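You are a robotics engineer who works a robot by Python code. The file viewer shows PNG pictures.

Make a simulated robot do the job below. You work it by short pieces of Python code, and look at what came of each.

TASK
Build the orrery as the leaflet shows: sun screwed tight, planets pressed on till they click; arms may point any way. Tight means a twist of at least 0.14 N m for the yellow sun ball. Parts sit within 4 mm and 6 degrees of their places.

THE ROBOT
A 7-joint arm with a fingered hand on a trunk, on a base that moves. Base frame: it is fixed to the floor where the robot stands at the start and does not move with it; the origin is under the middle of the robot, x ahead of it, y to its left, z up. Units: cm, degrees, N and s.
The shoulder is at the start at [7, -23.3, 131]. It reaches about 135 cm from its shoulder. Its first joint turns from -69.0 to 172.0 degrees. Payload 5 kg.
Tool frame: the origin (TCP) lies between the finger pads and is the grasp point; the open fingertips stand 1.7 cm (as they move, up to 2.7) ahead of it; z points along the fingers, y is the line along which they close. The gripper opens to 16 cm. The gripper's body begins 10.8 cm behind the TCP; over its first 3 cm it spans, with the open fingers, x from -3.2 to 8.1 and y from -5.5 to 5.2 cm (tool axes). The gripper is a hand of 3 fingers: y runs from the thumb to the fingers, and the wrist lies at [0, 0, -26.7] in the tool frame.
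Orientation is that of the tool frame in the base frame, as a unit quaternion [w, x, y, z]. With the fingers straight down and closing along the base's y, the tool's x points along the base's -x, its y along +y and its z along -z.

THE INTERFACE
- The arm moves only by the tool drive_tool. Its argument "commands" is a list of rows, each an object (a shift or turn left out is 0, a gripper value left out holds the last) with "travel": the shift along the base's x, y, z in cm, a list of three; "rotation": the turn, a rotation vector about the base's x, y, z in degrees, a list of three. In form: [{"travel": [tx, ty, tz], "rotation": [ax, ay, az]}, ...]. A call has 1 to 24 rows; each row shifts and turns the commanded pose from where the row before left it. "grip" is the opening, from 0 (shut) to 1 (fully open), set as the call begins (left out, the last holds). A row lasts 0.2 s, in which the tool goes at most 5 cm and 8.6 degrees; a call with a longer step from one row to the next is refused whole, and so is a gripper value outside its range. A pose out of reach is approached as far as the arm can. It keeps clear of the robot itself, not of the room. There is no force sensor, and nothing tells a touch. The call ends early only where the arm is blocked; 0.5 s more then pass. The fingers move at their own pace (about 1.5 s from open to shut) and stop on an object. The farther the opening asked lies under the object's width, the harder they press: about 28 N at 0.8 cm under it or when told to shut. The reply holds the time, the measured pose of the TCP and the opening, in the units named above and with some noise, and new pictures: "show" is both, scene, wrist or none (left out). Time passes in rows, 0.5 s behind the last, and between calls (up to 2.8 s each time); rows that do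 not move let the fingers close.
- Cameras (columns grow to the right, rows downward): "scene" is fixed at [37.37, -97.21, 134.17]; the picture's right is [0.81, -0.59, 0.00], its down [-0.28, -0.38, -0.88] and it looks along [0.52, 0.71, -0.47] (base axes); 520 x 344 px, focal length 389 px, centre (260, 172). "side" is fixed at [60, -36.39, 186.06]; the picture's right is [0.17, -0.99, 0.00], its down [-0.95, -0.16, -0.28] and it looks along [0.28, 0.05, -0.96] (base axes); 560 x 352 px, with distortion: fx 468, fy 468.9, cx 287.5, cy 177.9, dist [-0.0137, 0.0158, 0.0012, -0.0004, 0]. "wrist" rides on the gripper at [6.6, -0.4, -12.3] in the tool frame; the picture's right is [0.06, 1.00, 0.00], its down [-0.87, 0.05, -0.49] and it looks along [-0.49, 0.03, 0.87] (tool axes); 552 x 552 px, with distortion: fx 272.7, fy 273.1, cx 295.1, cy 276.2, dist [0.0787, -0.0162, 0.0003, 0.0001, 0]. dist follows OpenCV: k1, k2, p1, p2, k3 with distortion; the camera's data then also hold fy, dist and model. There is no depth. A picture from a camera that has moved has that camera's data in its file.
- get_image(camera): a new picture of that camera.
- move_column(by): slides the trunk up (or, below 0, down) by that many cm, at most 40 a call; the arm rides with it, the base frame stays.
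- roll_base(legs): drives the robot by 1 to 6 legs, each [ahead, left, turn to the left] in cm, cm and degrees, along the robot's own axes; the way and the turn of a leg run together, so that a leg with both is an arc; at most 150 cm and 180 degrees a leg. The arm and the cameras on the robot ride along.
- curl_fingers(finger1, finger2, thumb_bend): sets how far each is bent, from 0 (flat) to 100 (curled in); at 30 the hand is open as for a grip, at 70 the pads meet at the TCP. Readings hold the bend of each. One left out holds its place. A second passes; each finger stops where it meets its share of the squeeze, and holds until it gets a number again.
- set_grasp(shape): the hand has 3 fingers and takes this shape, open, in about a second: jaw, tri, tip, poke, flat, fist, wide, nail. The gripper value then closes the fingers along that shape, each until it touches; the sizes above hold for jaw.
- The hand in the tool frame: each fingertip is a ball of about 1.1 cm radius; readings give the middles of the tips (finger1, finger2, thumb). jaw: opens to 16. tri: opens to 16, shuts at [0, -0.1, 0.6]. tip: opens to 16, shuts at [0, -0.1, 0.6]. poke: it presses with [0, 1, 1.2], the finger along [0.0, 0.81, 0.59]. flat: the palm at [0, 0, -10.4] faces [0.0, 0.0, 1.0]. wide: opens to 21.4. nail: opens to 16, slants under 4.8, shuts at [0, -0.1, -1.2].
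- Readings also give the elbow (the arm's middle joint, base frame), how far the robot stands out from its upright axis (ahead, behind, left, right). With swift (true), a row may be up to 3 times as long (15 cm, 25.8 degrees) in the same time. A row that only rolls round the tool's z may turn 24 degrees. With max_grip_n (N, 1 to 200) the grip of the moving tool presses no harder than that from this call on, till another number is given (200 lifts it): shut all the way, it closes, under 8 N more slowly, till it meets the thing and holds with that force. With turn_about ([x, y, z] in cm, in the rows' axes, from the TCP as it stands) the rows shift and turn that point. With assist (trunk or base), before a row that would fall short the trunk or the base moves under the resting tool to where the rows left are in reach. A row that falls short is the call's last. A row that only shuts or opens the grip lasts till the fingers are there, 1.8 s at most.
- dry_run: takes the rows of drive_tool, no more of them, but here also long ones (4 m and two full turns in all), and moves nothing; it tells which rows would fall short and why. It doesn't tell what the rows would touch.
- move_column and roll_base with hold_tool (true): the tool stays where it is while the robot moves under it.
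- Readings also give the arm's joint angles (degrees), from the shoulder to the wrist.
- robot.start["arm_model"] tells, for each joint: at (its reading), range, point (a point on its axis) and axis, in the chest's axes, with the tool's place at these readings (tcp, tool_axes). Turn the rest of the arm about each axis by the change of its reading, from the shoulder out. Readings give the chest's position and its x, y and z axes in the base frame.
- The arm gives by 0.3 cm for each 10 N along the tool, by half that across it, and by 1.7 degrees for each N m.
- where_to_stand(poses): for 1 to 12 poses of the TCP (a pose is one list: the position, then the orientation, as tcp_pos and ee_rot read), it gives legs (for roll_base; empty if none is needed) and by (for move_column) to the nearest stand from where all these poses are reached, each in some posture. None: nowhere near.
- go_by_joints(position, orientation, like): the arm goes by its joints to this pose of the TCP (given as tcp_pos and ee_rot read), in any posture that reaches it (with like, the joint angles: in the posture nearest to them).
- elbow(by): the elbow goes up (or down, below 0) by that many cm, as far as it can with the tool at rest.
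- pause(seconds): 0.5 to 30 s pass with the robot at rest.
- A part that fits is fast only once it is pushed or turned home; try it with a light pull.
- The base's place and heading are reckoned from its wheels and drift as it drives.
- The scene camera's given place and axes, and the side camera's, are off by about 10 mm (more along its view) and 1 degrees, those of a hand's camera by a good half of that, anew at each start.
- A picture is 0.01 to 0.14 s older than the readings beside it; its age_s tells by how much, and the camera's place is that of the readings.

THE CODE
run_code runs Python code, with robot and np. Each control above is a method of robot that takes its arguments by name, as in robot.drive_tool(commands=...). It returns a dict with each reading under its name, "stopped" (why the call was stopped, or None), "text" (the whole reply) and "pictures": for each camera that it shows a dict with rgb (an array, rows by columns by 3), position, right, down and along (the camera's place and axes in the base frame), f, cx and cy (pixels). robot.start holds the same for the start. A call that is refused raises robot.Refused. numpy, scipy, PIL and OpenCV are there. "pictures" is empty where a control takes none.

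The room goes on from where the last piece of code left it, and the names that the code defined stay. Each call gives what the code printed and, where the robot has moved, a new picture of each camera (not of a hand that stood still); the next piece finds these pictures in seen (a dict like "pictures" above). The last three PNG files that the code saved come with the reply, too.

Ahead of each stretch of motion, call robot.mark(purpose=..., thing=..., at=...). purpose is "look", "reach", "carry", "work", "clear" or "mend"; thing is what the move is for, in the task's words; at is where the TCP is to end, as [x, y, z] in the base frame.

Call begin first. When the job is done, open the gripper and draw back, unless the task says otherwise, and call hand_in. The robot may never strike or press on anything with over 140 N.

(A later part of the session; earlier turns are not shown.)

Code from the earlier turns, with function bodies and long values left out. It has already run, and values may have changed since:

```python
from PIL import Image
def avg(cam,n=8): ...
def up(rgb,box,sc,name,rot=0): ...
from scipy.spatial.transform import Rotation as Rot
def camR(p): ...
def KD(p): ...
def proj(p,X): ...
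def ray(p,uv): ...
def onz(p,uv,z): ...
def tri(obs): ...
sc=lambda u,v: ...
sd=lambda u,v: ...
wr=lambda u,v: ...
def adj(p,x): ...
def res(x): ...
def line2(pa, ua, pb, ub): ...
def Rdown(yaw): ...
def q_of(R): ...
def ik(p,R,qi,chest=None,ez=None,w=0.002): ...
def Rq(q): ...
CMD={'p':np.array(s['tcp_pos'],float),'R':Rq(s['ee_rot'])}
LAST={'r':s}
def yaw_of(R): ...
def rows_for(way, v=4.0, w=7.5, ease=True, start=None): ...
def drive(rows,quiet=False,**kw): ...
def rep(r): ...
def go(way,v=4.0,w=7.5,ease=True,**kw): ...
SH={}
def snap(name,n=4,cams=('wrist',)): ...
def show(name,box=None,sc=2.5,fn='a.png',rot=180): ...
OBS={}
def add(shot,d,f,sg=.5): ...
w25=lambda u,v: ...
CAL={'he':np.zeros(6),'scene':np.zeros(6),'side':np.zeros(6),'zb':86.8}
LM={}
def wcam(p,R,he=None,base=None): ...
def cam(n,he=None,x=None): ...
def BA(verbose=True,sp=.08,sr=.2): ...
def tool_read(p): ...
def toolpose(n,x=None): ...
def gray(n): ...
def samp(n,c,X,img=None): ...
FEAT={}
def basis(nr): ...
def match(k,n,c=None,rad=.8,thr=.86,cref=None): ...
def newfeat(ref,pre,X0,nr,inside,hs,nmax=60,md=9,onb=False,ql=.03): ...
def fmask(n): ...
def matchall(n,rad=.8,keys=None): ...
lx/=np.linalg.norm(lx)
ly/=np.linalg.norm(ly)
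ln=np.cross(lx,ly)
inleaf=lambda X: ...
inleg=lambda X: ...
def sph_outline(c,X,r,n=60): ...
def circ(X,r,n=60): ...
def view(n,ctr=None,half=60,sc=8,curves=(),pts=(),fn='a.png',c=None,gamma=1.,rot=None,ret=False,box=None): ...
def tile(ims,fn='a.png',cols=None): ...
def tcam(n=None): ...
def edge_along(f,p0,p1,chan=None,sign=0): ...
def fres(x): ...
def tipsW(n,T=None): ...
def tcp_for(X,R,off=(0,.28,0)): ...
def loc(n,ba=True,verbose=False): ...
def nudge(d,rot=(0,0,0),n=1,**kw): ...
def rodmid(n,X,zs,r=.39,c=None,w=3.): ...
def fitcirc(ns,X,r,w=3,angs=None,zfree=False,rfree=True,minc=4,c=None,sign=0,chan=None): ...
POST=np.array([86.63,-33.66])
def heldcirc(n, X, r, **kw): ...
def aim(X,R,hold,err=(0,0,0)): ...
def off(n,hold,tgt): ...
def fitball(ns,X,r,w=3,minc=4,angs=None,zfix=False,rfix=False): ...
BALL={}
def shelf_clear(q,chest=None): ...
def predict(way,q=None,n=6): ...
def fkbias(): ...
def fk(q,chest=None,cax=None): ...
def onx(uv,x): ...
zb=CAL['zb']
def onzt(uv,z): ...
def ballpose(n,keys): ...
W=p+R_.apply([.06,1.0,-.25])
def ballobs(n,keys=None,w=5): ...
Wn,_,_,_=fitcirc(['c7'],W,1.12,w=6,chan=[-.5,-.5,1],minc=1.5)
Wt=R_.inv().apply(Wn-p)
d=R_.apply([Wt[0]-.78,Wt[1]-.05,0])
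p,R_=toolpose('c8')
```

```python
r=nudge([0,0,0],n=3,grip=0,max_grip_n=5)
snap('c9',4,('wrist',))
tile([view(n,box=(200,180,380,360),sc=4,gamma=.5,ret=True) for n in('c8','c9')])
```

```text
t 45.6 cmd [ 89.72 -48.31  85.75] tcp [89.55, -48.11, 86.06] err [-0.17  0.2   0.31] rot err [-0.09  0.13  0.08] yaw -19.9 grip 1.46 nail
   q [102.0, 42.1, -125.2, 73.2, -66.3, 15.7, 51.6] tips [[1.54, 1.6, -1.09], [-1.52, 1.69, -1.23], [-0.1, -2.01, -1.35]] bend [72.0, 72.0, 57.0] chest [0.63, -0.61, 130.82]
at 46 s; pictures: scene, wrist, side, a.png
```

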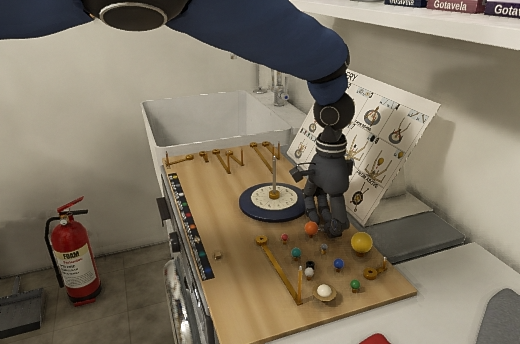

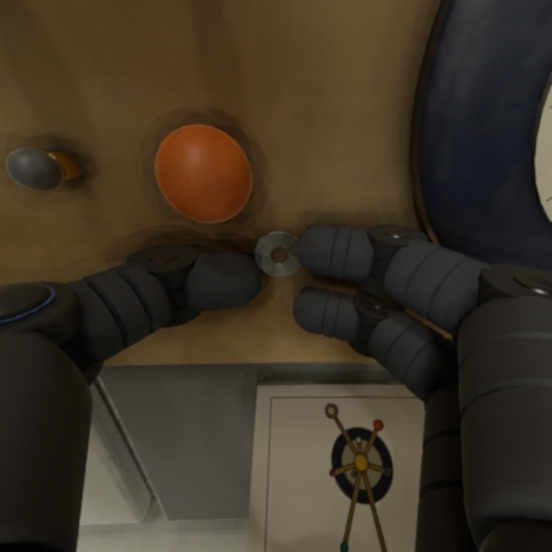

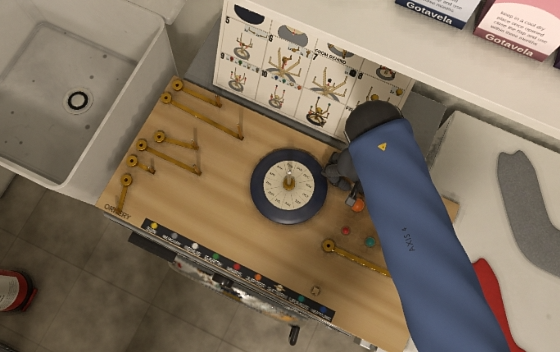

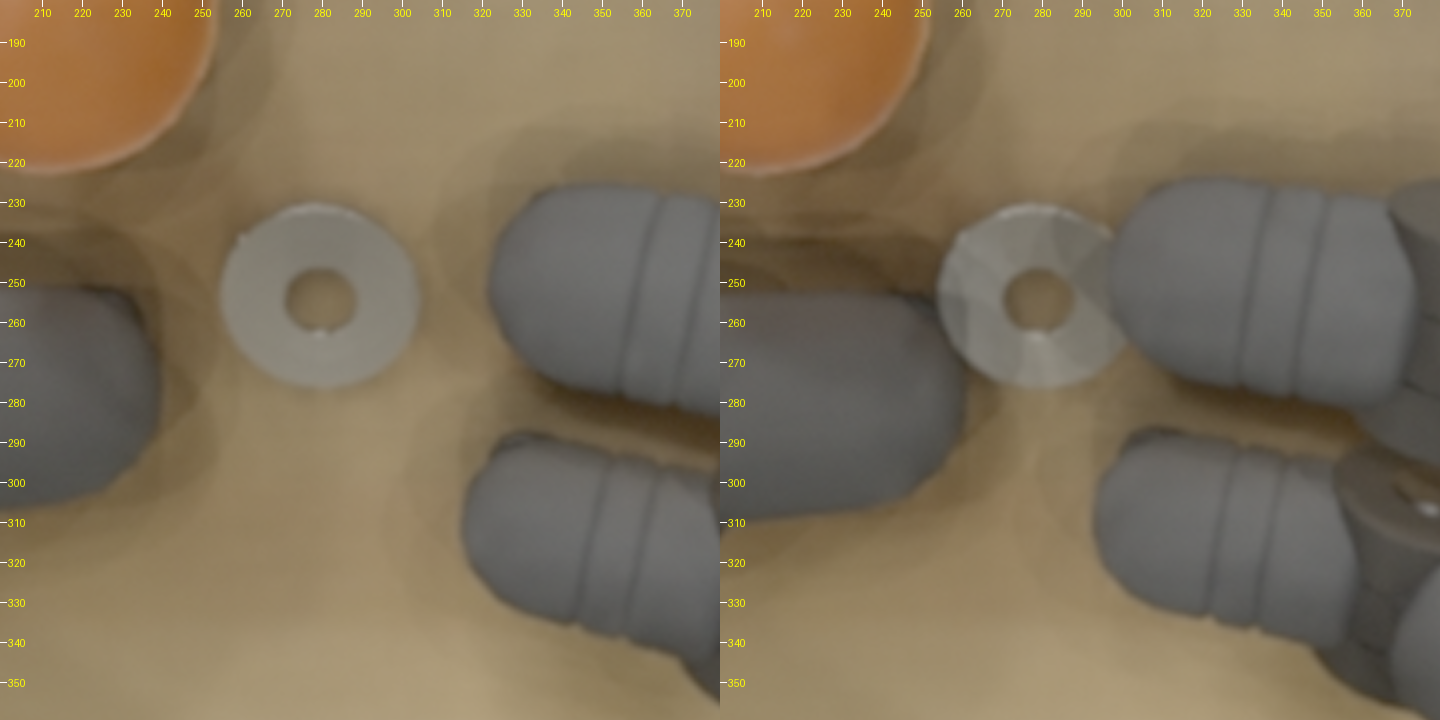

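```python
r=drive([{'travel':[0,0,0]}]*3+[{'travel':[0,0,z]} for z in(.3,.5,.8)])
snap('c10',4,('wrist','scene'))
tile([view(n,box=(200,180,380,360),sc=4,gamma=.5,ret=True) for n in('c9','c10')])
```

```text
t 47.2 cmd [ 89.72 -48.31  87.35] tcp [89.43, -48.19, 87.51] err [-0.29  0.12  0.16] rot err [-0.21  0.15  0.08] yaw -19.9 grip 0.78 nail
   q [102.9, 42.3, -124.9, 73.6, -67.4, 15.9, 51.5] tips [[1.49, 1.69, -1.14], [-1.53, 0.79, -1.27], [0.02, -1.86, -1.3]] bend [72.0, 75.0, 58.0] chest [0.64, -0.65, 130.81]
at 47 s; pictures: scene, wrist, side, a.png
```

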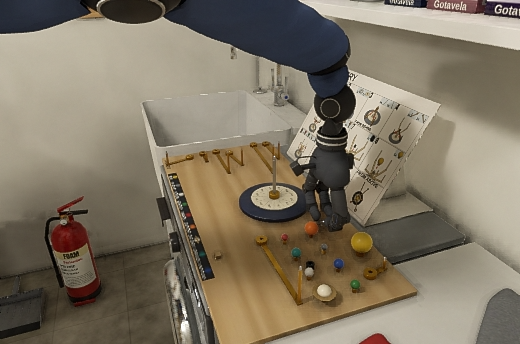

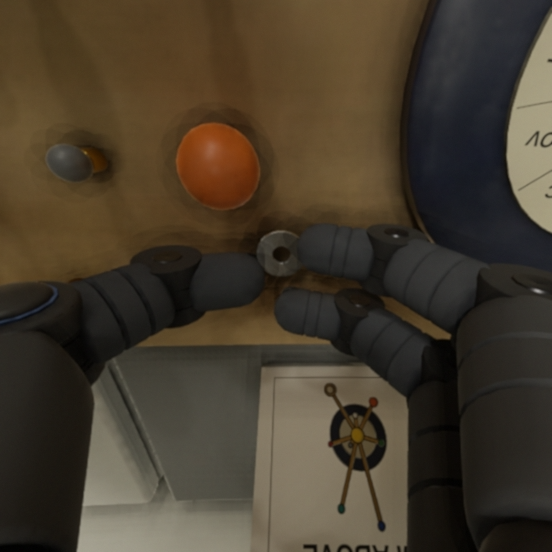

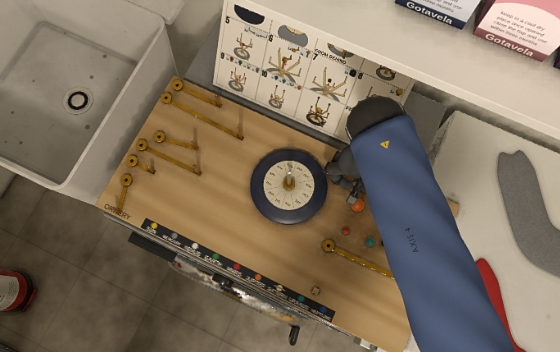

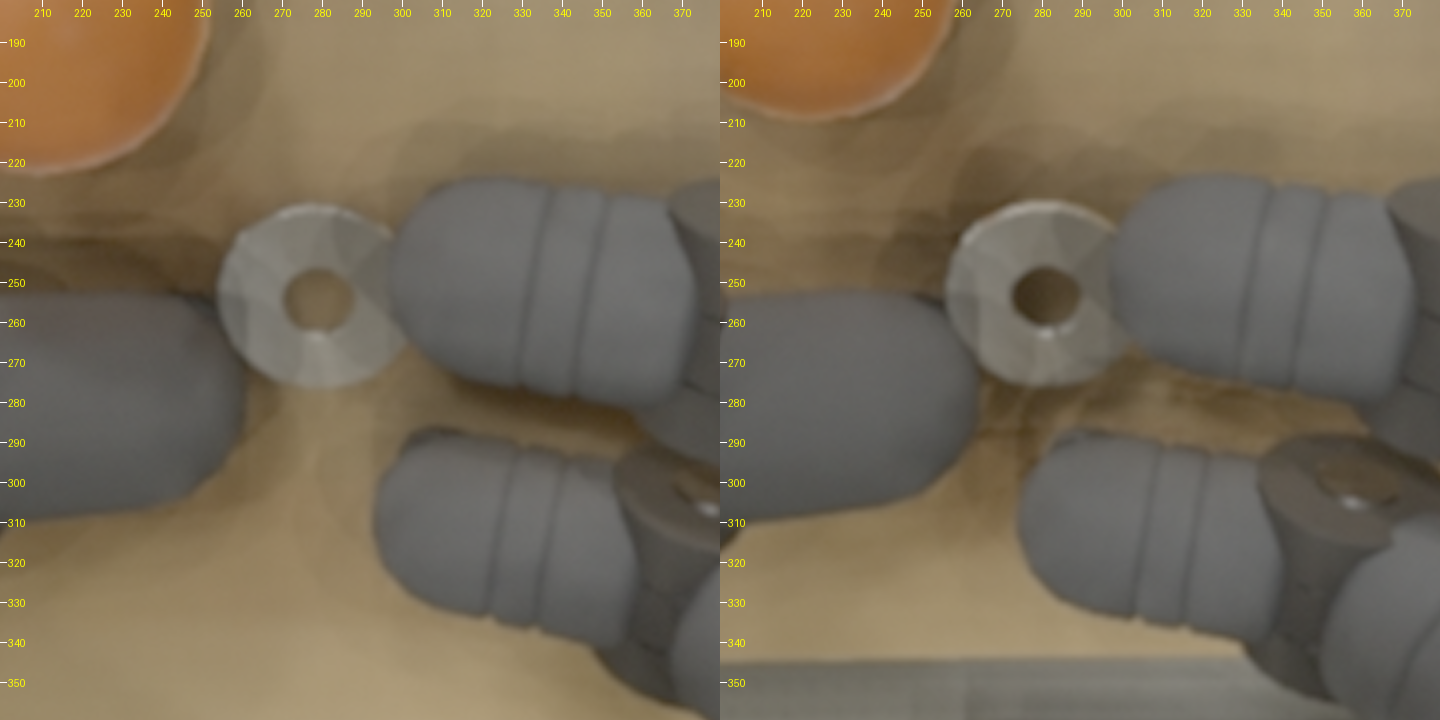

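```python
def hand(tips,shape='jaw'):
    S=[]
    for i,t in enumerate(np.array(tips,float)):
        sg=-1 if i==2 else 1; a=sg*t[1]
        if shape=='nail': d=(a+2.35,-2.5); m=(a*.6+5.6,-5.7)
        elif i==2: d=(np.interp(a,[.5,2.9,6.8,9.2],[1.9,4,6.8,8.4]),-1.95); m=(np.interp(a,[.5,2.9,9.2],[4.45,5.8,7.5]),-5.6)
        else: d=(np.interp(a,[.55,2.75,6.6,9],[2.53,4.45,7.4,8.3]),np.interp(a,[.55,2.75,6.6],[-1.2,-1.6,-2.26])); m=(np.interp(a,[.55,2.75,9],[4.34,5.66,7.5]),-5.4)
        ch=[t,np.array([t[0],sg*d[0],d[1]]),np.array([t[0],sg*m[0],m[1]]),np.array([t[0],sg*3.7,-11.3])]; rs=(1.2,1.45,1.85,1.7) if i==2 else (1.1,1.3,1.45,1.4)
        for j in range(3):
            for u in np.linspace(0,1,6)[:-1]: S.append([*(ch[j]+u*(ch[j+1]-ch[j])),rs[j]+u*(rs[j+1]-rs[j])])
    for y in(-2,0,2): S+=[[0,y,-14.3,3.8],[0,y,-17,3.8]]
    S+=[[7,0,-13,2.2],[4.5,0,-14,1.5]]
    return np.array(S)
def jawtips(w,z=.57): return [[1.5,w/2+1.05,z],[-1.5,w/2+1.05,z],[0,-w/2-1.2,z-.08]]
def seg(a,b,r,st=.25):
    a=np.array(a,float);b=np.array(b,float); n=int(np.linalg.norm(b-a)/st)+2; return np.c_[np.linspace(a,b,n),np.full(n,r)]
def ring(X,R_,r,n=None): return np.c_[circ(X,R_,n or int(R_*14)+6),np.full(n or int(R_*14)+6,r)]
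OB={'post':seg([*POST,88],[*POST,98.7],.4),'base':ring([*POST,87.15],7.7,.78)}
for k,(X,r_) in BALL.items(): OB[k]=np.r_[[[*X,r_]],seg([*X[:2],zb+.3],X,.7 if k=='sun' else .35)]
OB['sat']=np.r_[[[*LM['sat'],1.15]],ring(LM['sat'],1.95,.1)]; OB['collar']=seg([*LM['collar'][:2],zb+.5],[*LM['collar'][:2],zb+.9],.72)
def clear(p,R_,H,skip=()):
    Hw=p+R_.apply(H[:,:3]); out={}
    for k,O in OB.items():
        if k in skip: continue
        out[k]=(np.linalg.norm(Hw[:,None]-O[None,:,:3],axis=2)-H[:,3:4]-O[None,:,3]).min()
    a=(Hw-LM['lfBL'])@lx; m=(a>-3)&(a<45)&((Hw-LM['lfBL'])@ly<33)
    if m.any(): out['leaflet']=((Hw-LM['lfBL'])@ln-H[:,3])[m].min()
    return out
def chk(way,H,skip=(),n=12,start=None,top=3):
    pp,Rp=start or (CMD['p'],CMD['R'])
    for p,R_ in way:
        best={}
        for a in np.linspace(0,1,n+1)[1:]:
            for k,v in clear(pp+a*(np.array(p)-pp),Rot.from_rotvec(a*(R_*Rp.inv()).as_rotvec())*Rp,H,skip).items(): best[k]=min(best.get(k,99),v)
        print(' ->',np.round(p,1),[(k,round(float(v),2)) for k,v in sorted(best.items(),key=lambda x:x[1])[:top]]); pp,Rp=np.array(p,float),R_
X,r_,e,_=heldcirc('c10',[.8,0,-.36],1.12,w=6,chan=[-.5,-.5,1],minc=1.5); print(X,r_,e)
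print(heldcirc('c10',X,.41,w=3,minc=1.5))
HOLD=X.copy(); R=Rdown(-20)
g=aim([*POST,100.1],R,HOLD,(-.25,.05,.18))
way=[([88.8,-47.5,90],R),([86.5,-45,95],R),([86.6,-39,100],R),(g,R)]
chk(way,hand(r['fingertips'],'nail')); predict(way)
```

```text
[ 0.72  -0.027 -0.36 ] 1.0901993162348254 0.00917367823970583
(array([ 0.774, -0.005, -0.36 ]), np.float64(0.3777261146224986), np.float64(0.0069511536363005555), 60)
 -> [ 88.8 -47.5  90. ] [('jup', 1.66), ('base', 2.11), ('sun', 2.16)]
 -> [ 86.5 -45.   95. ] [('jup', 2.0), ('post', 3.23), ('base', 3.85)]
 -> [ 86.6 -39.  100. ] [('post', 1.9), ('jup', 6.14), ('base', 7.59)]
 -> [ 87.6 -33.9  99.6] [('post', 0.66), ('base', 12.17), ('jup', 12.54)]
[ 88.8 -47.5  90. ] -20 q [ 105.   43. -124.   76.  -69.   16.   53.] err 0.0 shelf 2.1
[ 86.5 -45.   95. ] -20 q [ 109.   45. -123.   82.  -72.   16.   56.] err 0.0 shelf 2.5
[ 86.6 -39.  100. ] -20 q [ 111.   42. -121.   85.  -75.   17.   61.] err 0.0 shelf 4.8
[ 87.6 -33.9  99.6] -20 q [ 110.   38. -119.   85.  -75.   17.   65.] err 0.0 shelf 5.3
at 47 s; pictures: none, as the robot has not moved
```

```python
robot.mark(purpose='carry',thing='washer',at=[87.4,-33.9,89.5])
HOLD=np.array([.79,0,-.3]); g=aim([*POST,100.1],R,HOLD,(-.25,.05,.18))
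way=[([88.6,-47.5,89.8],R),([86.3,-45,95],R),([86.6,-39,100],R),(g,R)]
r=go(way,v=2.5)
snap('d1',4,('wrist','scene'))
def loc(n,verbose=False):
    c1=matchall(n); c2=ballobs(n)
    if c1+c2>3: BA(verbose)
    p,R=toolpose(n); print(n,'feats',c1,c2,'tool',p.round(2),'-cmd',(p-SH[n]['cmd']['p']).round(2),'rot-cmd',np.degrees((R*SH[n]['cmd']['R'].inv()).as_rotvec()).round(2))
loc('d1')
print(heldcirc('d1',HOLD,.4,w=3,minc=1.5))
d,h=off('d1',HOLD,POST)
print('dial',fitcirc(['d1'],[*POST,88.15],5.5,w=4))
view('d1',(282,250),50,10,[circ(h,.4,20),circ(h,1.12),circ([*POST,99.04],.22,20),circ([*POST,98],.39,20)],gamma=.6)
```

```text
t 49.6 cmd [ 87.62 -33.98  99.62] tcp [87.46, -34.07, 99.68] err [-0.16 -0.09  0.06] rot err [-0.23  0.04  0.08] yaw -19.9 grip 0.77 nail
   q [110.2, 38.1, -119.4, 84.7, -75.1, 16.7, 64.8] tips [[1.49, 1.69, -1.14], [-1.53, 0.79, -1.27], [0.02, -1.86, -1.3]] bend [72.0, 75.0, 58.0] chest [0.76, -0.44, 131.09]
d1 feats 72 3 tool [ 87.43 -34.08  99.64] -cmd [-0.2  -0.1   0.02] rot-cmd [-0.26  0.03 -0.01]
(array([ 0.744, -0.003, -0.3  ]), np.float64(0.39770601460427785), np.float64(0.011990735419557863), 60)
held point [ 86.684 -33.806  99.935] to go [-0.054  0.146] tilt [0.03 0.26]
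dial (array([ 86.737, -33.687,  88.15 ]), np.float64(5.51890559222173), np.float64(0.005530446059759164), 52)
at 50 s; pictures: scene, wrist, side, a.png
```

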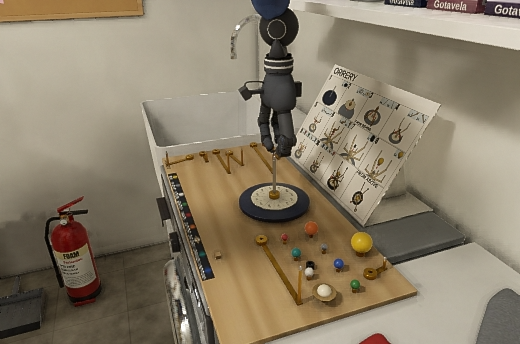

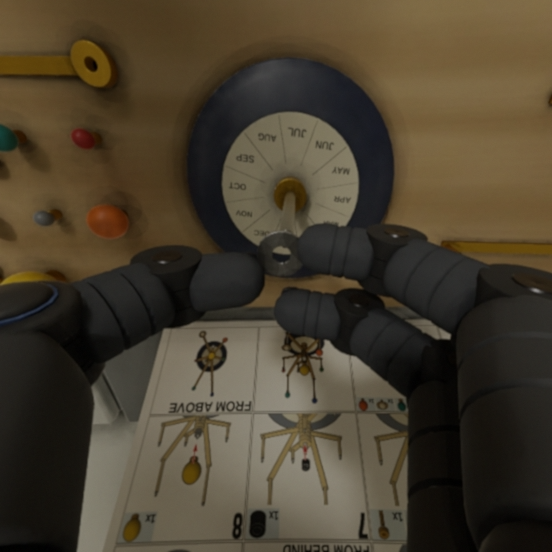

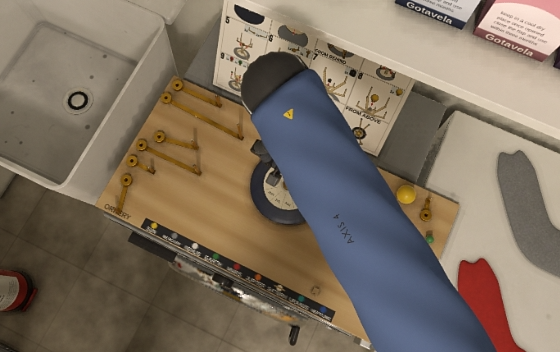

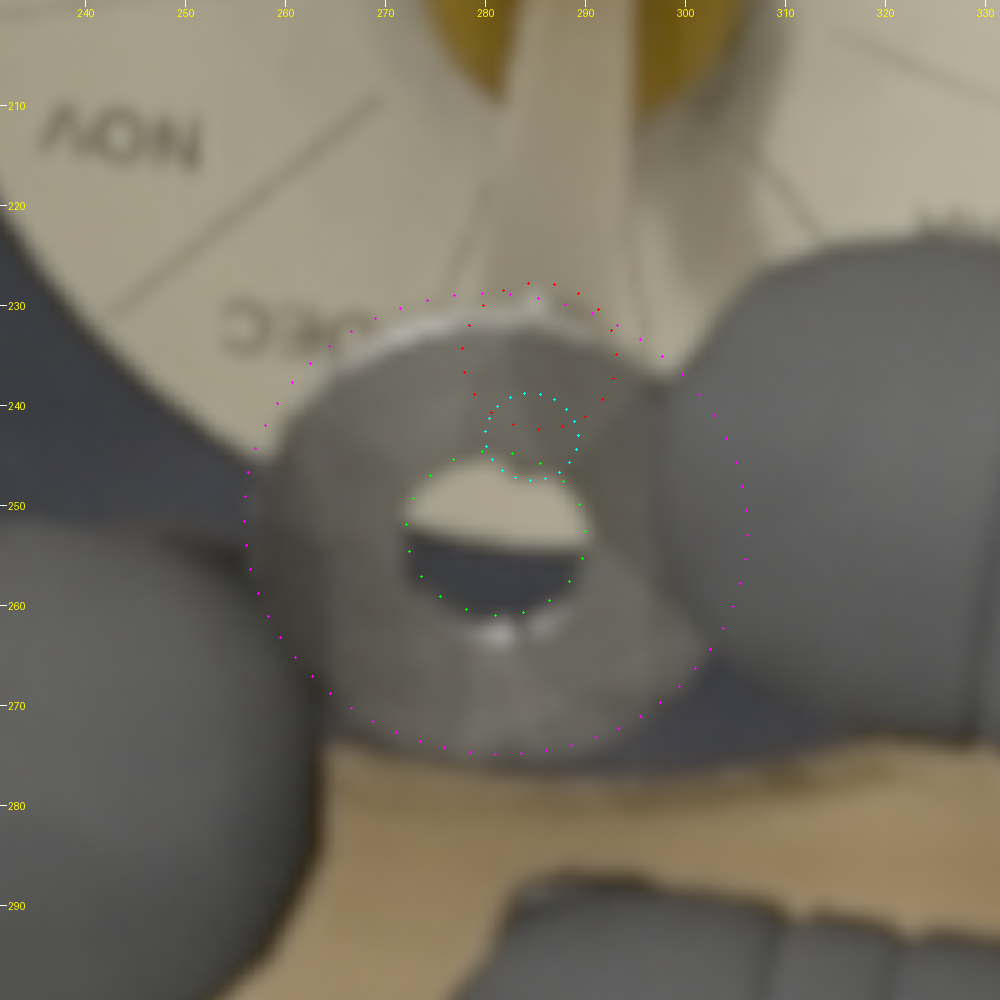

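```python
A=[];b=[]
for n,zs in(('a1',np.arange(93,98,.3)),('b1',np.arange(95,97.6,.2)),('c1',np.arange(90.5,97,.3)),('b4',np.arange(92,97.5,.3)),('d1',np.arange(91,95,.3))):
    e,o=rodmid(n,POST,zs,w=4)
    print(n,e.round(2),len(o),np.median(o,0),o.std(0)); A.append(e[:2]); b.append(np.median(o[:,0]))
print(POST+np.linalg.lstsq(np.array(A),np.array(b),rcond=None)[0])
print('dial',fitcirc(['c1','d1','b4','c2'],[*POST,88.15],5.5,w=4,zfree=True))
PP=np.array([86.72,-33.67])
cv=[circ([*PP,99.0],.2,20),circ([*PP,98.9],.25,20),circ([*PP,98.0],.39,30),circ([*PP,98.15],.25,20)]
tile([view('b4',[*PP,98.4],48,7,cv,gamma=.6,ret=True),view('c1',[*PP,98.4],21,16,cv,gamma=.7,ret=True),view('b3',[*PP,98.4],21,16,cv,gamma=.7,ret=True),view('b1',[*PP,98.4],21,16,cv,gamma=.7,ret=True)],cols=2)
```

```text
a1 [-0.05 -1.    0.  ] 17 [-0.039  0.362] [0.033 0.073]
b1 [-0.28 -0.96  0.  ] 13 [-0.024  0.408] [0.027 0.025]
c1 [ 0.59 -0.81  0.  ] 22 [0.043 0.381] [0.037 0.046]
b4 [-0.28 -0.96  0.  ] 19 [-0.009  0.375] [0.027 0.033]
d1 [-0.4  -0.92  0.  ] 14 [-0.021  0.401] [0.023 0.025]
[ 86.693 -33.654]
dial (array([ 86.741, -33.68 ,  88.184]), np.float64(5.516545105833885), np.float64(0.016327793875666075), 181)
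at 50 s; pictures: a.png
```

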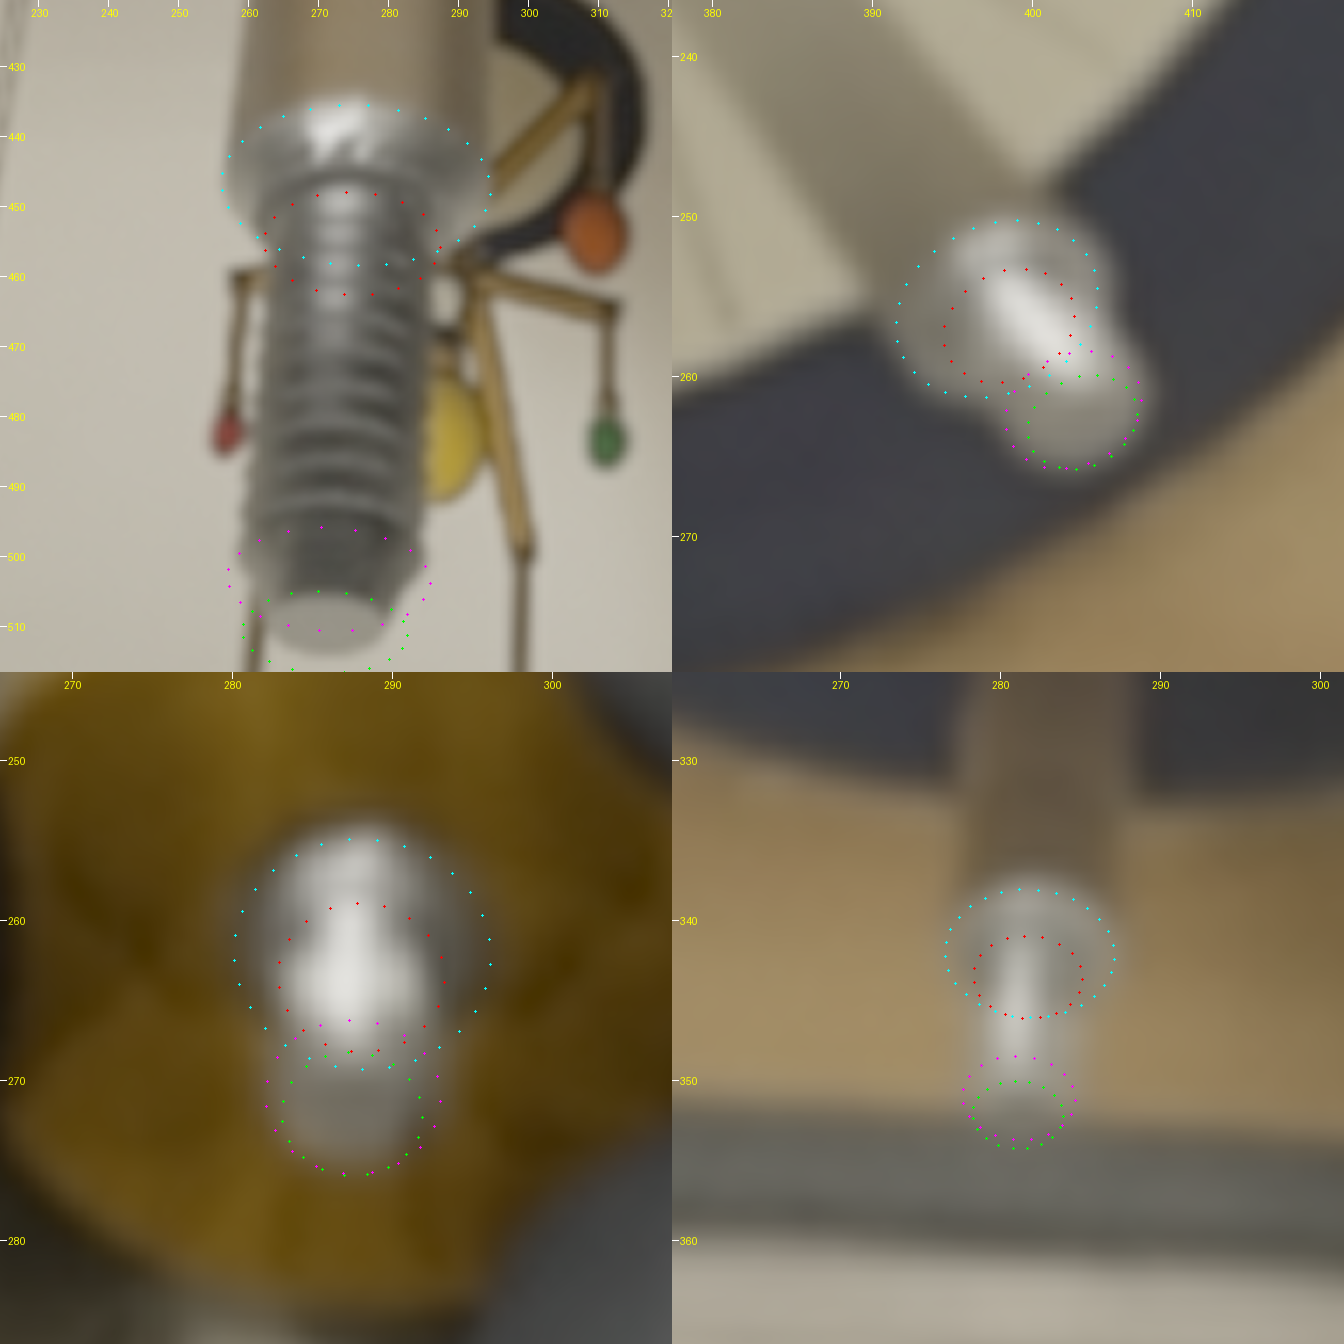

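```python
POST=np.array([86.71,-33.66]); OB['post']=seg([*POST,88],[*POST,98.7],.4)
HOLD=np.array([.76,0,-.3]); d,h=off('d1',HOLD,POST)
r=drive([{'travel':[d[0],d[1],-.3]},{'travel':[0,0,-.4]},{'travel':[0,0,-.4]},{'travel':[0,0,-.4]}])
snap('d2',4); loc('d2'); d,h=off('d2',HOLD,POST)
view('d2',(282,250),40,10,[circ(h,.4,20),circ([*POST,99.0],.16,20)],gamma=.6)
```

```text
held point [ 86.712 -33.816  99.935] to go [-0.002  0.156] tilt [0.03 0.26]
t 50.9 cmd [ 87.62 -33.82  98.12] tcp [87.56, -33.89, 98.18] err [-0.06 -0.07  0.06] rot err [-0.11  0.02  0.08] yaw -19.9 grip 0.77 nail
   q [109.1, 38.0, -119.3, 84.7, -74.4, 16.0, 65.0] tips [[1.49, 1.69, -1.14], [-1.53, 0.79, -1.27], [0.02, -1.86, -1.3]] bend [72.0, 75.0, 58.0] chest [0.77, -0.45, 131.09]
d2 feats 67 3 tool [ 87.48 -33.89  98.28] -cmd [-0.14 -0.06  0.16] rot-cmd [-0.18  0.05  0.01]
held point [ 86.766 -33.627  98.576] to go [-0.056 -0.033] tilt [0.05 0.18]
at 51 s; pictures: scene, wrist, side, a.png
```

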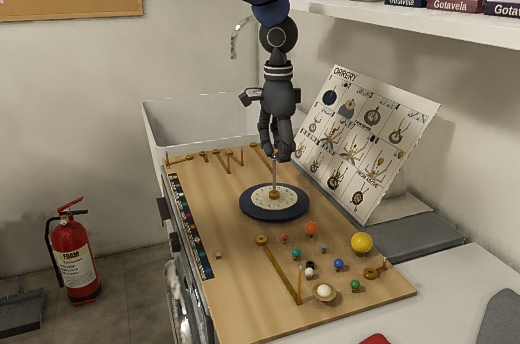

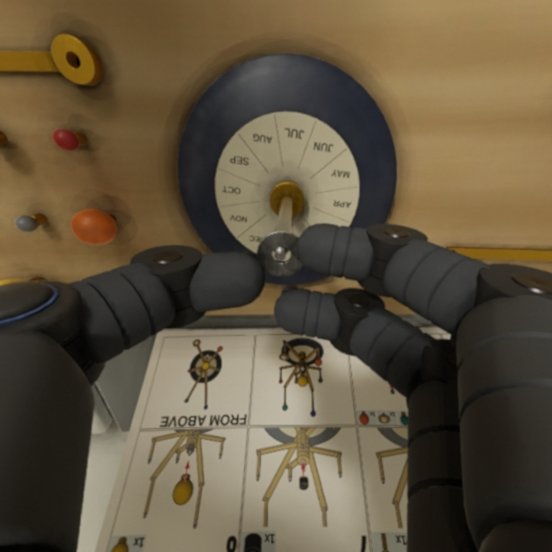

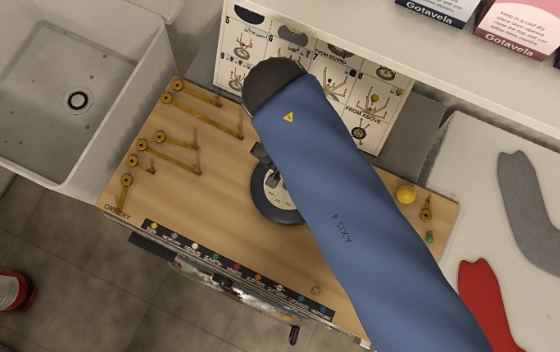

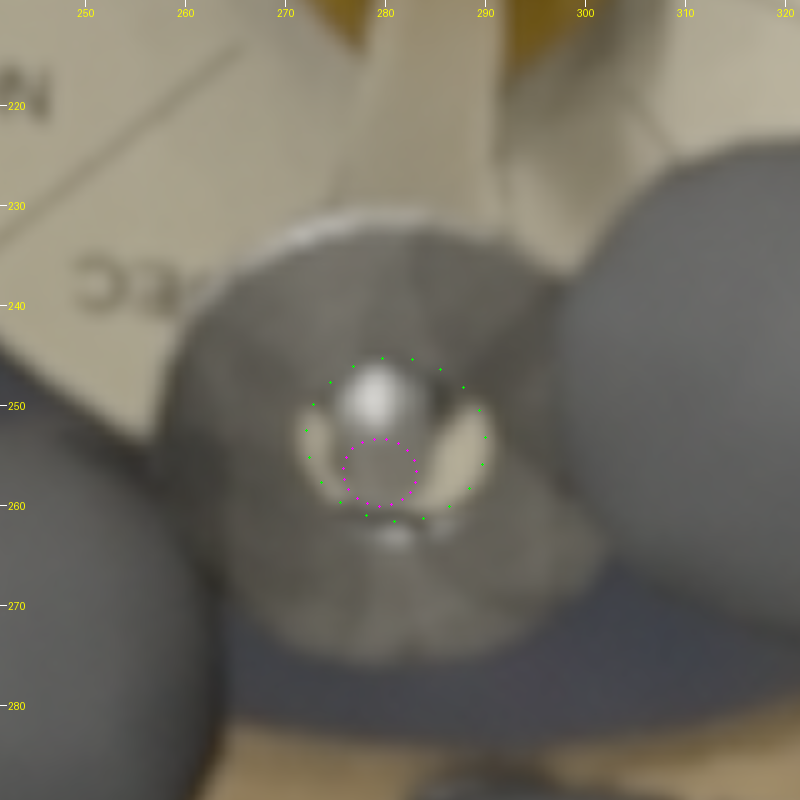

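```python
r=drive([{'travel':[d[0],d[1],-.15]},{'travel':[0,0,-.3]},{'travel':[0,0,-.4]},{'travel':[0,0,-.7]}]+[{'travel':[-.01,0,-1.3]}]*4+[{'travel':[0,0,-1.]},{'travel':[0,0,-.5]}])
snap('d3',4); loc('d3'); d,h=off('d3',HOLD,POST)
view('d3',(282,250),60,8,[circ(h,1.12)],gamma=.6)
```

```text
t 53.3 cmd [ 87.52 -33.86  89.87] tcp [87.34, -33.75, 89.95] err [-0.18  0.11  0.08] rot err [-0.23  0.04  0.08] yaw -19.9 grip 0.44 nail
   q [104.0, 37.6, -120.9, 84.0, -69.1, 12.8, 65.7] tips [[1.54, 1.23, -1.2], [-1.57, 0.79, -1.28], [-0.06, -1.6, -1.37]] bend [73.0, 76.0, 59.0] chest [0.79, -0.47, 131.08]
d3 feats 38 0 tool [ 87.34 -33.83  90.09] -cmd [-0.18  0.02  0.22] rot-cmd [-0.15  0.09  0.06]
held point [ 86.63  -33.574  90.389] to go [ 0.08  -0.086] tilt [0.09 0.15]
at 53 s; pictures: scene, wrist, side, a.png
```

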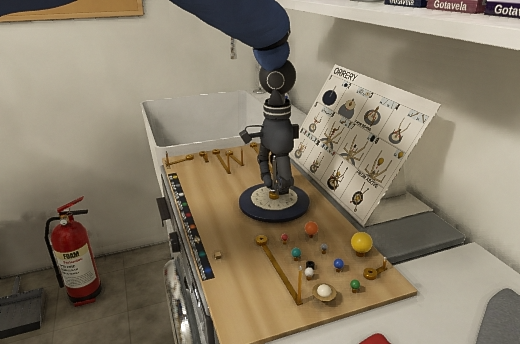

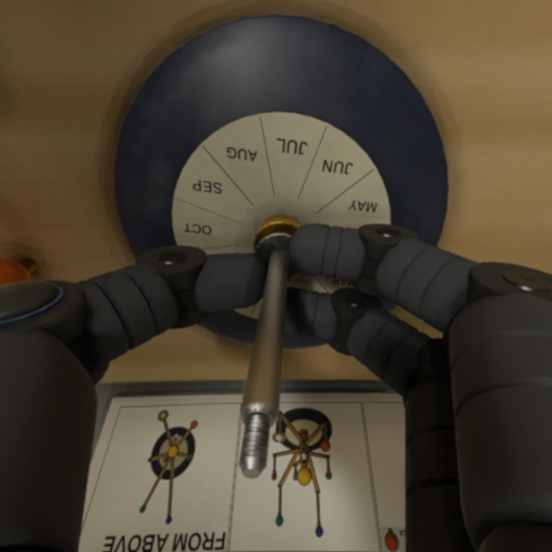

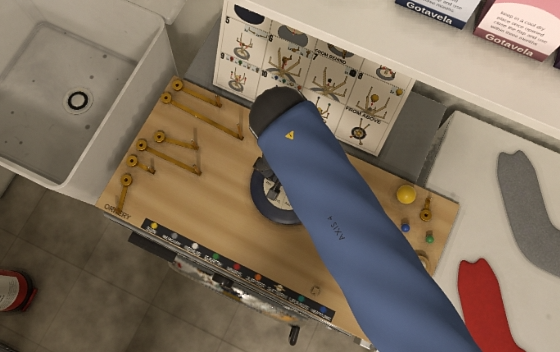

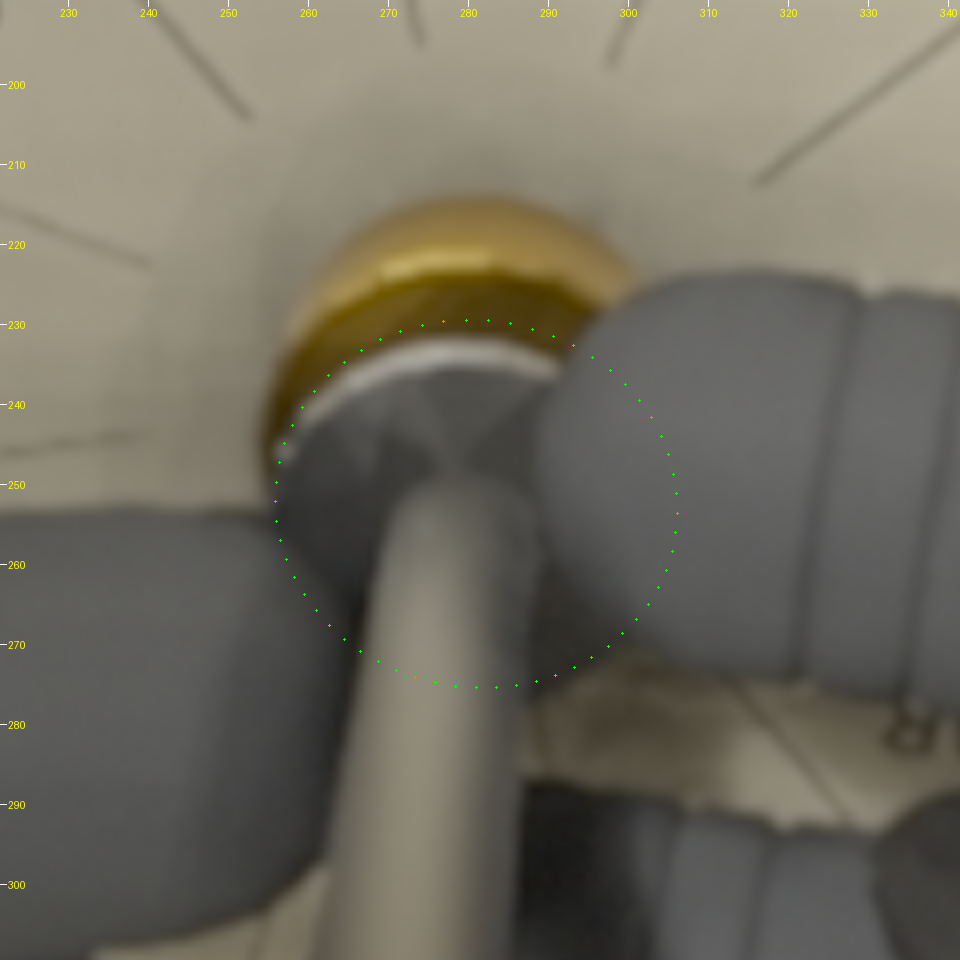

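```python
robot.mark(purpose='clear',thing='washer',at=[87,-29,101.5])
g=CMD['p'].copy()
r=drive([{'travel':[0,0,-.4]},{'travel':[0,0,0]},{'travel':[0,0,0]}]+rows_for([(g+[-.3,0,10.3],R),([86.5,-29,102],Rdown(0))],v=4,start=(g+[0,0,-.4],R)),grip=3.8/16)
robot.mark(purpose='reach',thing='Neptune arm (longest)',at=[102.7,-2.0,88])
r=robot.set_grasp(shape='jaw'); LAST['r']=r; rep(r)
snap('e0',4,('wrist','scene','side')); loc('e0')
cv=[circ([*POST,89.35],1.28),circ([*POST,89.5],1.12)]
tile([view('e0',[*POST,89.4],25,14,cv,gamma=.7,ret=True),view('e0_scene',[*POST,89.4],14,25,cv,gamma=.7,ret=True)])
```

```text
t 55.6 cmd [ 86.5 -29.  102. ] tcp [86.3, -28.98, 102.01] err [-0.2   0.02  0.01] rot err [-0.11  0.11  0.11] yaw 0.1 grip 3.73 nail
   q [113.0, 35.4, -120.2, 88.0, -74.4, 18.8, 50.0] tips [[1.46, 2.96, -1.19], [-1.47, 2.89, -1.22], [-0.05, -3.02, -1.28]] bend [65.0, 65.0, 51.0] chest [0.69, -0.51, 130.85]
t 56.5 cmd [ 86.5 -29.  102. ] tcp [86.28, -28.99, 102.04] err [-0.22  0.01  0.04] rot err [-0.    0.11 -0.  ] yaw -0.0 grip 15.31 jaw
   q [113.1, 35.5, -120.1, 88.0, -74.4, 18.8, 50.2] tips [[1.56, 8.58, 0.83], [-1.55, 8.63, 0.73], [0.06, -8.96, 0.49]] bend [32.0, 32.0, 32.0] chest [0.67, -0.53, 130.85]
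e0 feats 98 2 tool [ 86.28 -29.03 102.14] -cmd [-0.22 -0.03  0.14] rot-cmd [0.03 0.03 0.06]
at 57 s; pictures: scene, wrist, side, a.png
```

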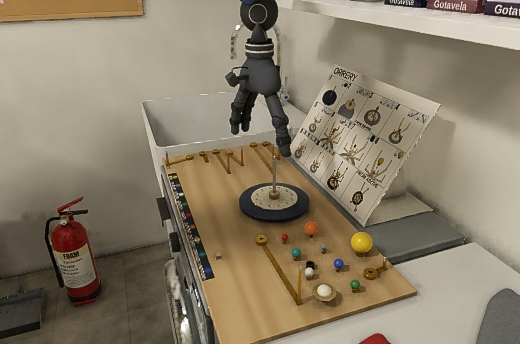

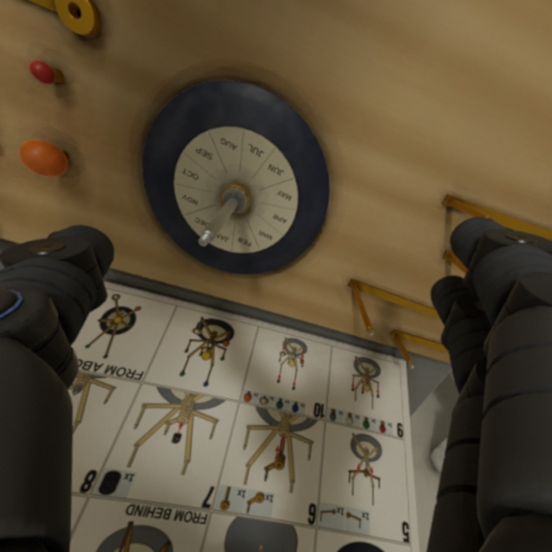

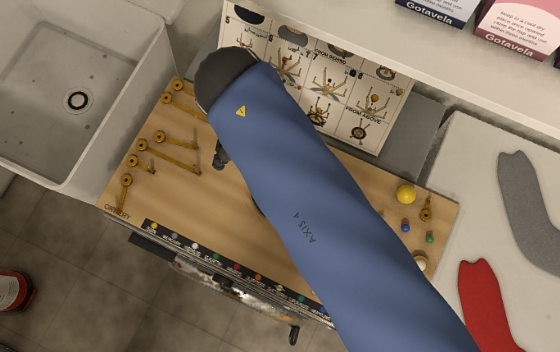

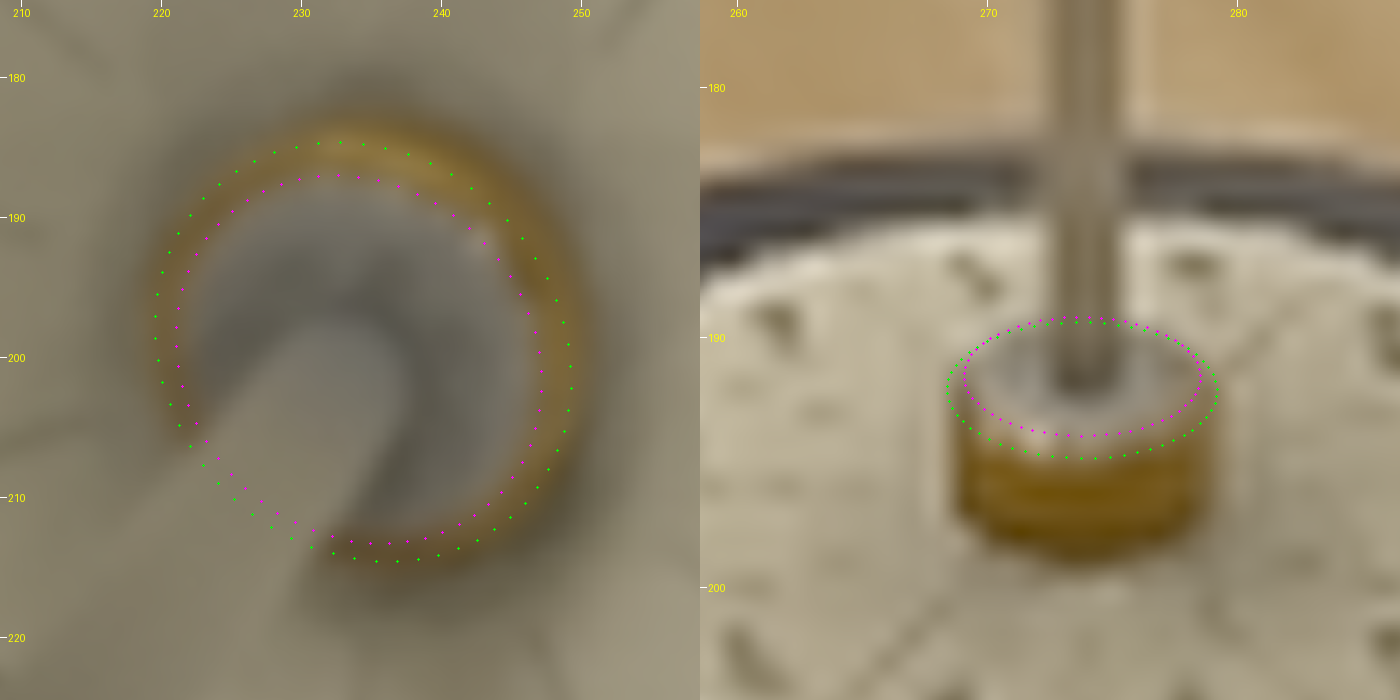

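```python
def rect(n,x0,x1,y0,y1,res=45):
    xs=np.arange(x0,x1,1/res); ys=np.arange(y1,y0,-1/res)
    O=np.mean([LM[k] for k in FEAT if k.startswith('f')],0); A_=np.array([LM[k] for k in FEAT if k.startswith('f')])-O; nn=np.linalg.svd(A_)[2][2]; nn*=np.sign(nn@ln)
    ex=lx-nn*(lx@nn); ey=np.cross(nn,ex); B=LM['lfBL']-nn*((LM['lfBL']-O)@nn)
    G=B+xs[None,:,None]*ex+ys[:,None,None]*ey; im,_=samp(n,cam(n),G,SH[n]['f32'])
    im=im/np.percentile(im,90)*215; return Image.fromarray(np.clip(im,0,255).astype(np.uint8))
tile([rect('start_scene',20,42,18.5,29.5,33),rect('c1',20,42,18.5,29.5,33),rect('a1',20,42,18.5,29.5,33),rect('e0',0,22,8.5,19.5,33)],'a.png',2)
ends={'A':(70.85,-61.4),'B':(88.8,-64.3),'C':(103.1,-14.7),'D':(96.2,-21.2),'E':(92.1,-11.7),'F':(86.6,-13.6),'G':(85.0,-3.5),'H':(75.1,1.6)}
ims=[]
for k,ns in(('D',('e0','start_scene')),('A',('a3','start_scene')),('F',('b1','start_scene')),('C',('e0','start_scene'))):
    for n in ns: ims.append(view(n,[*ends[k],zb+4.5],(42 if n!='a3' else 85) if '_' not in n else 28,(4.2 if n!='a3' else 2.05) if '_' not in n else 6.3,pts=[[*ends[k],zb+h] for h in(0,4,6,8,10)],ret=True))
tile(ims,'b.png',4)
```

```text
at 57 s; pictures: a.png, b.png
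```

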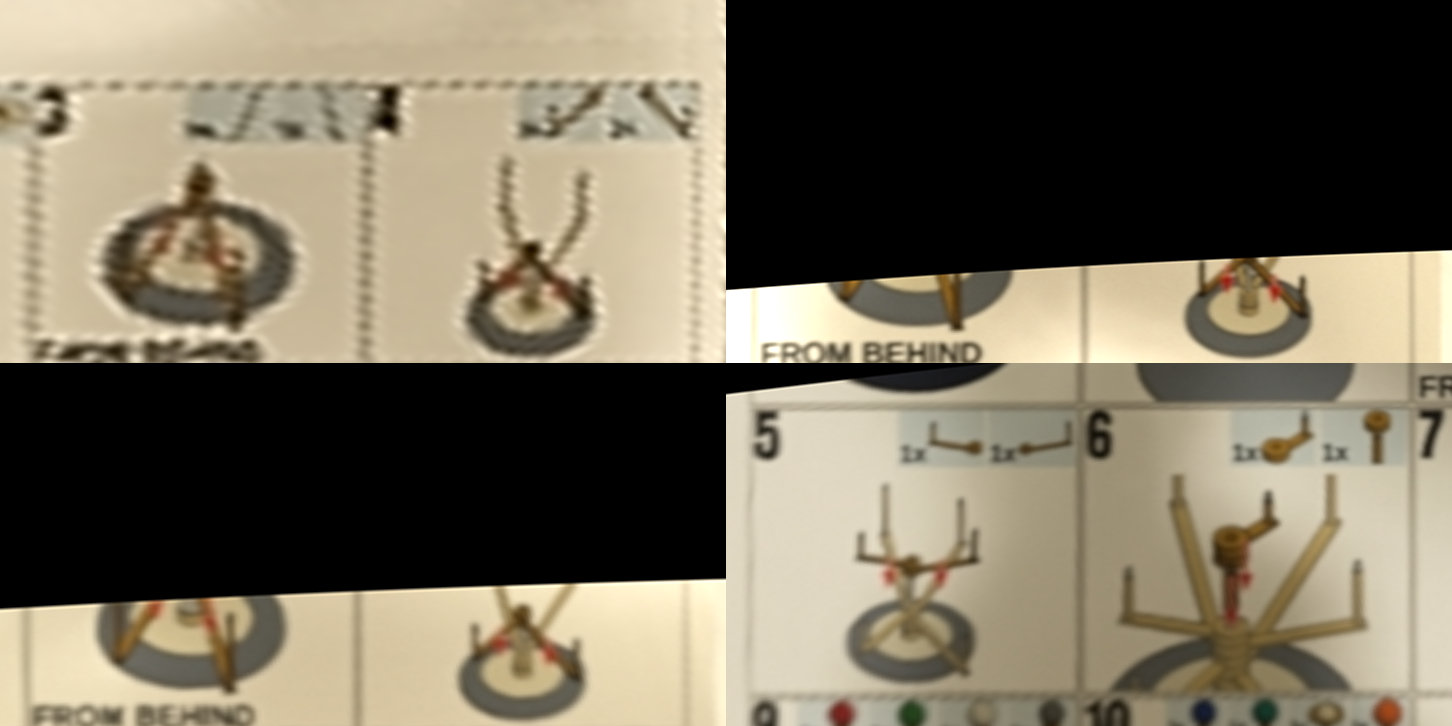

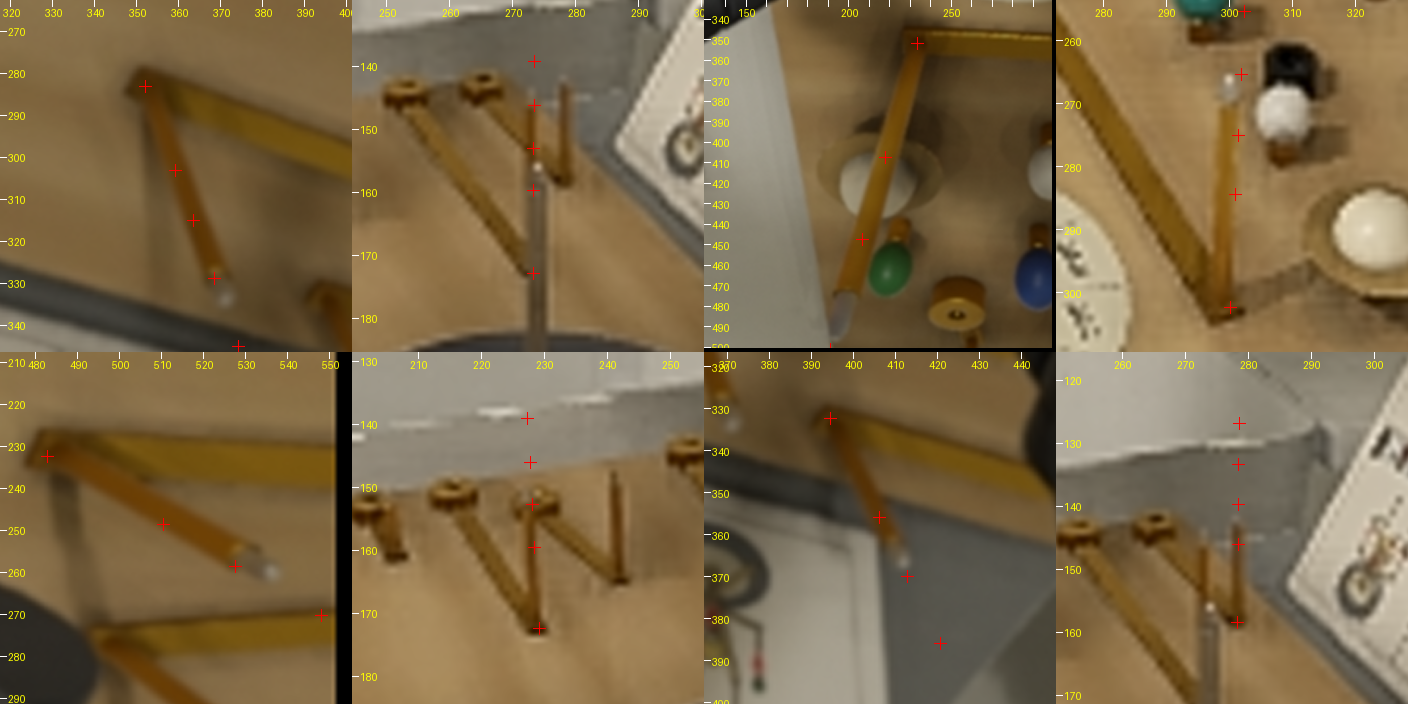

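```python
zb=CAL['zb']
PINH=dict(D=8.6,A=7.8,F=6.7,C=5.7,E=5.1,H=4.3,G=3.4,B=2.6)
def armob(k,hub,end,z0):
    hub=np.array(hub[:2]);end=np.array(end[:2])
    OB['arm'+k]=np.r_[ring([*hub,z0+.42],.85,.43),seg([*hub,z0+.1],[*end,z0+.1],.4)]
    OB['ris'+k]=seg([*end,z0+.3],[*end,z0+PINH[k]-.2],.3)
for k in ends: armob(k,LM['h'+k],ends[k],zb); print(k,LM['h'+k].round(2),round(np.degrees(np.arctan2(*(np.array(ends[k])-LM['h'+k][:2])[::-1])),1))
R=Rdown(161.3); g=aim([*LM['hD'][:2],91],R,[0,.33,0],(-.25,0,.15))
way=[([91,-14,100.5],Rdown(75)),([98,-4,94.5],Rdown(145)),(g,R)]
H=hand(jawtips(4.2)); chk(way+[(g-[0,0,3],R)],H); predict(way+[(g-[0,0,3],R)])
print(robot.dry_run(commands=rows_for(way,v=3.5,w=8.4)[:24])['text'],len(rows_for(way,v=3.5,w=8.4)))
```

```text
A [ 75.3  -44.05  87.24] -104.4
B [ 85.38 -63.95  87.21] -5.9
C [106.17  -4.1   87.15] -106.2
D [102.69  -2.26  87.12] -108.9
E [93.06 -3.04 87.19] -96.3
F [90.48  0.43 87.1 ] -105.4
G [86.53  1.63 87.07] -106.6
H [82.05  1.71 87.19] -179.1
 -> [ 91.  -14.  100.5] [('post', 2.19), ('risD', 5.36), ('risF', 5.81)]
 -> [98.  -4.  94.5] [('risE', 3.77), ('risF', 4.98), ('armD', 5.9)]
 -> [103.   -2.   90.8] [('armD', 2.52), ('armC', 2.59), ('armE', 5.31)]
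 -> [103.   -2.   87.8] [('armD', -0.0), ('armC', 0.7), ('risC', 5.2)]
[ 91.  -14.  100.5] 75 q [ 114.   19. -128.   80.  -64.   27.  -15.] err 0.0 shelf 7.9
[98.  -4.  94.5] 145 q [ 111.    2. -143.   65.  -47.   40.  -76.] err 0.0 shelf 6.2
[103.   -2.   90.8] 161 q [ 104.   -4. -147.   50.  -48.   46.  -96.] err 0.0 shelf 5.7
[103.   -2.   87.8] 161 q [ 102.   -4. -147.   48.  -47.   45.  -97.] err 0.0 shelf 6.0
every row is in reach
fingertips at the last pose, as now bent (base frame): [[101.4, -10.8, 90.2], [98.6, -9.9, 90.2], [105.8, 6.7, 90.5]] 21
at 57 s; pictures: scene, wrist, side
```

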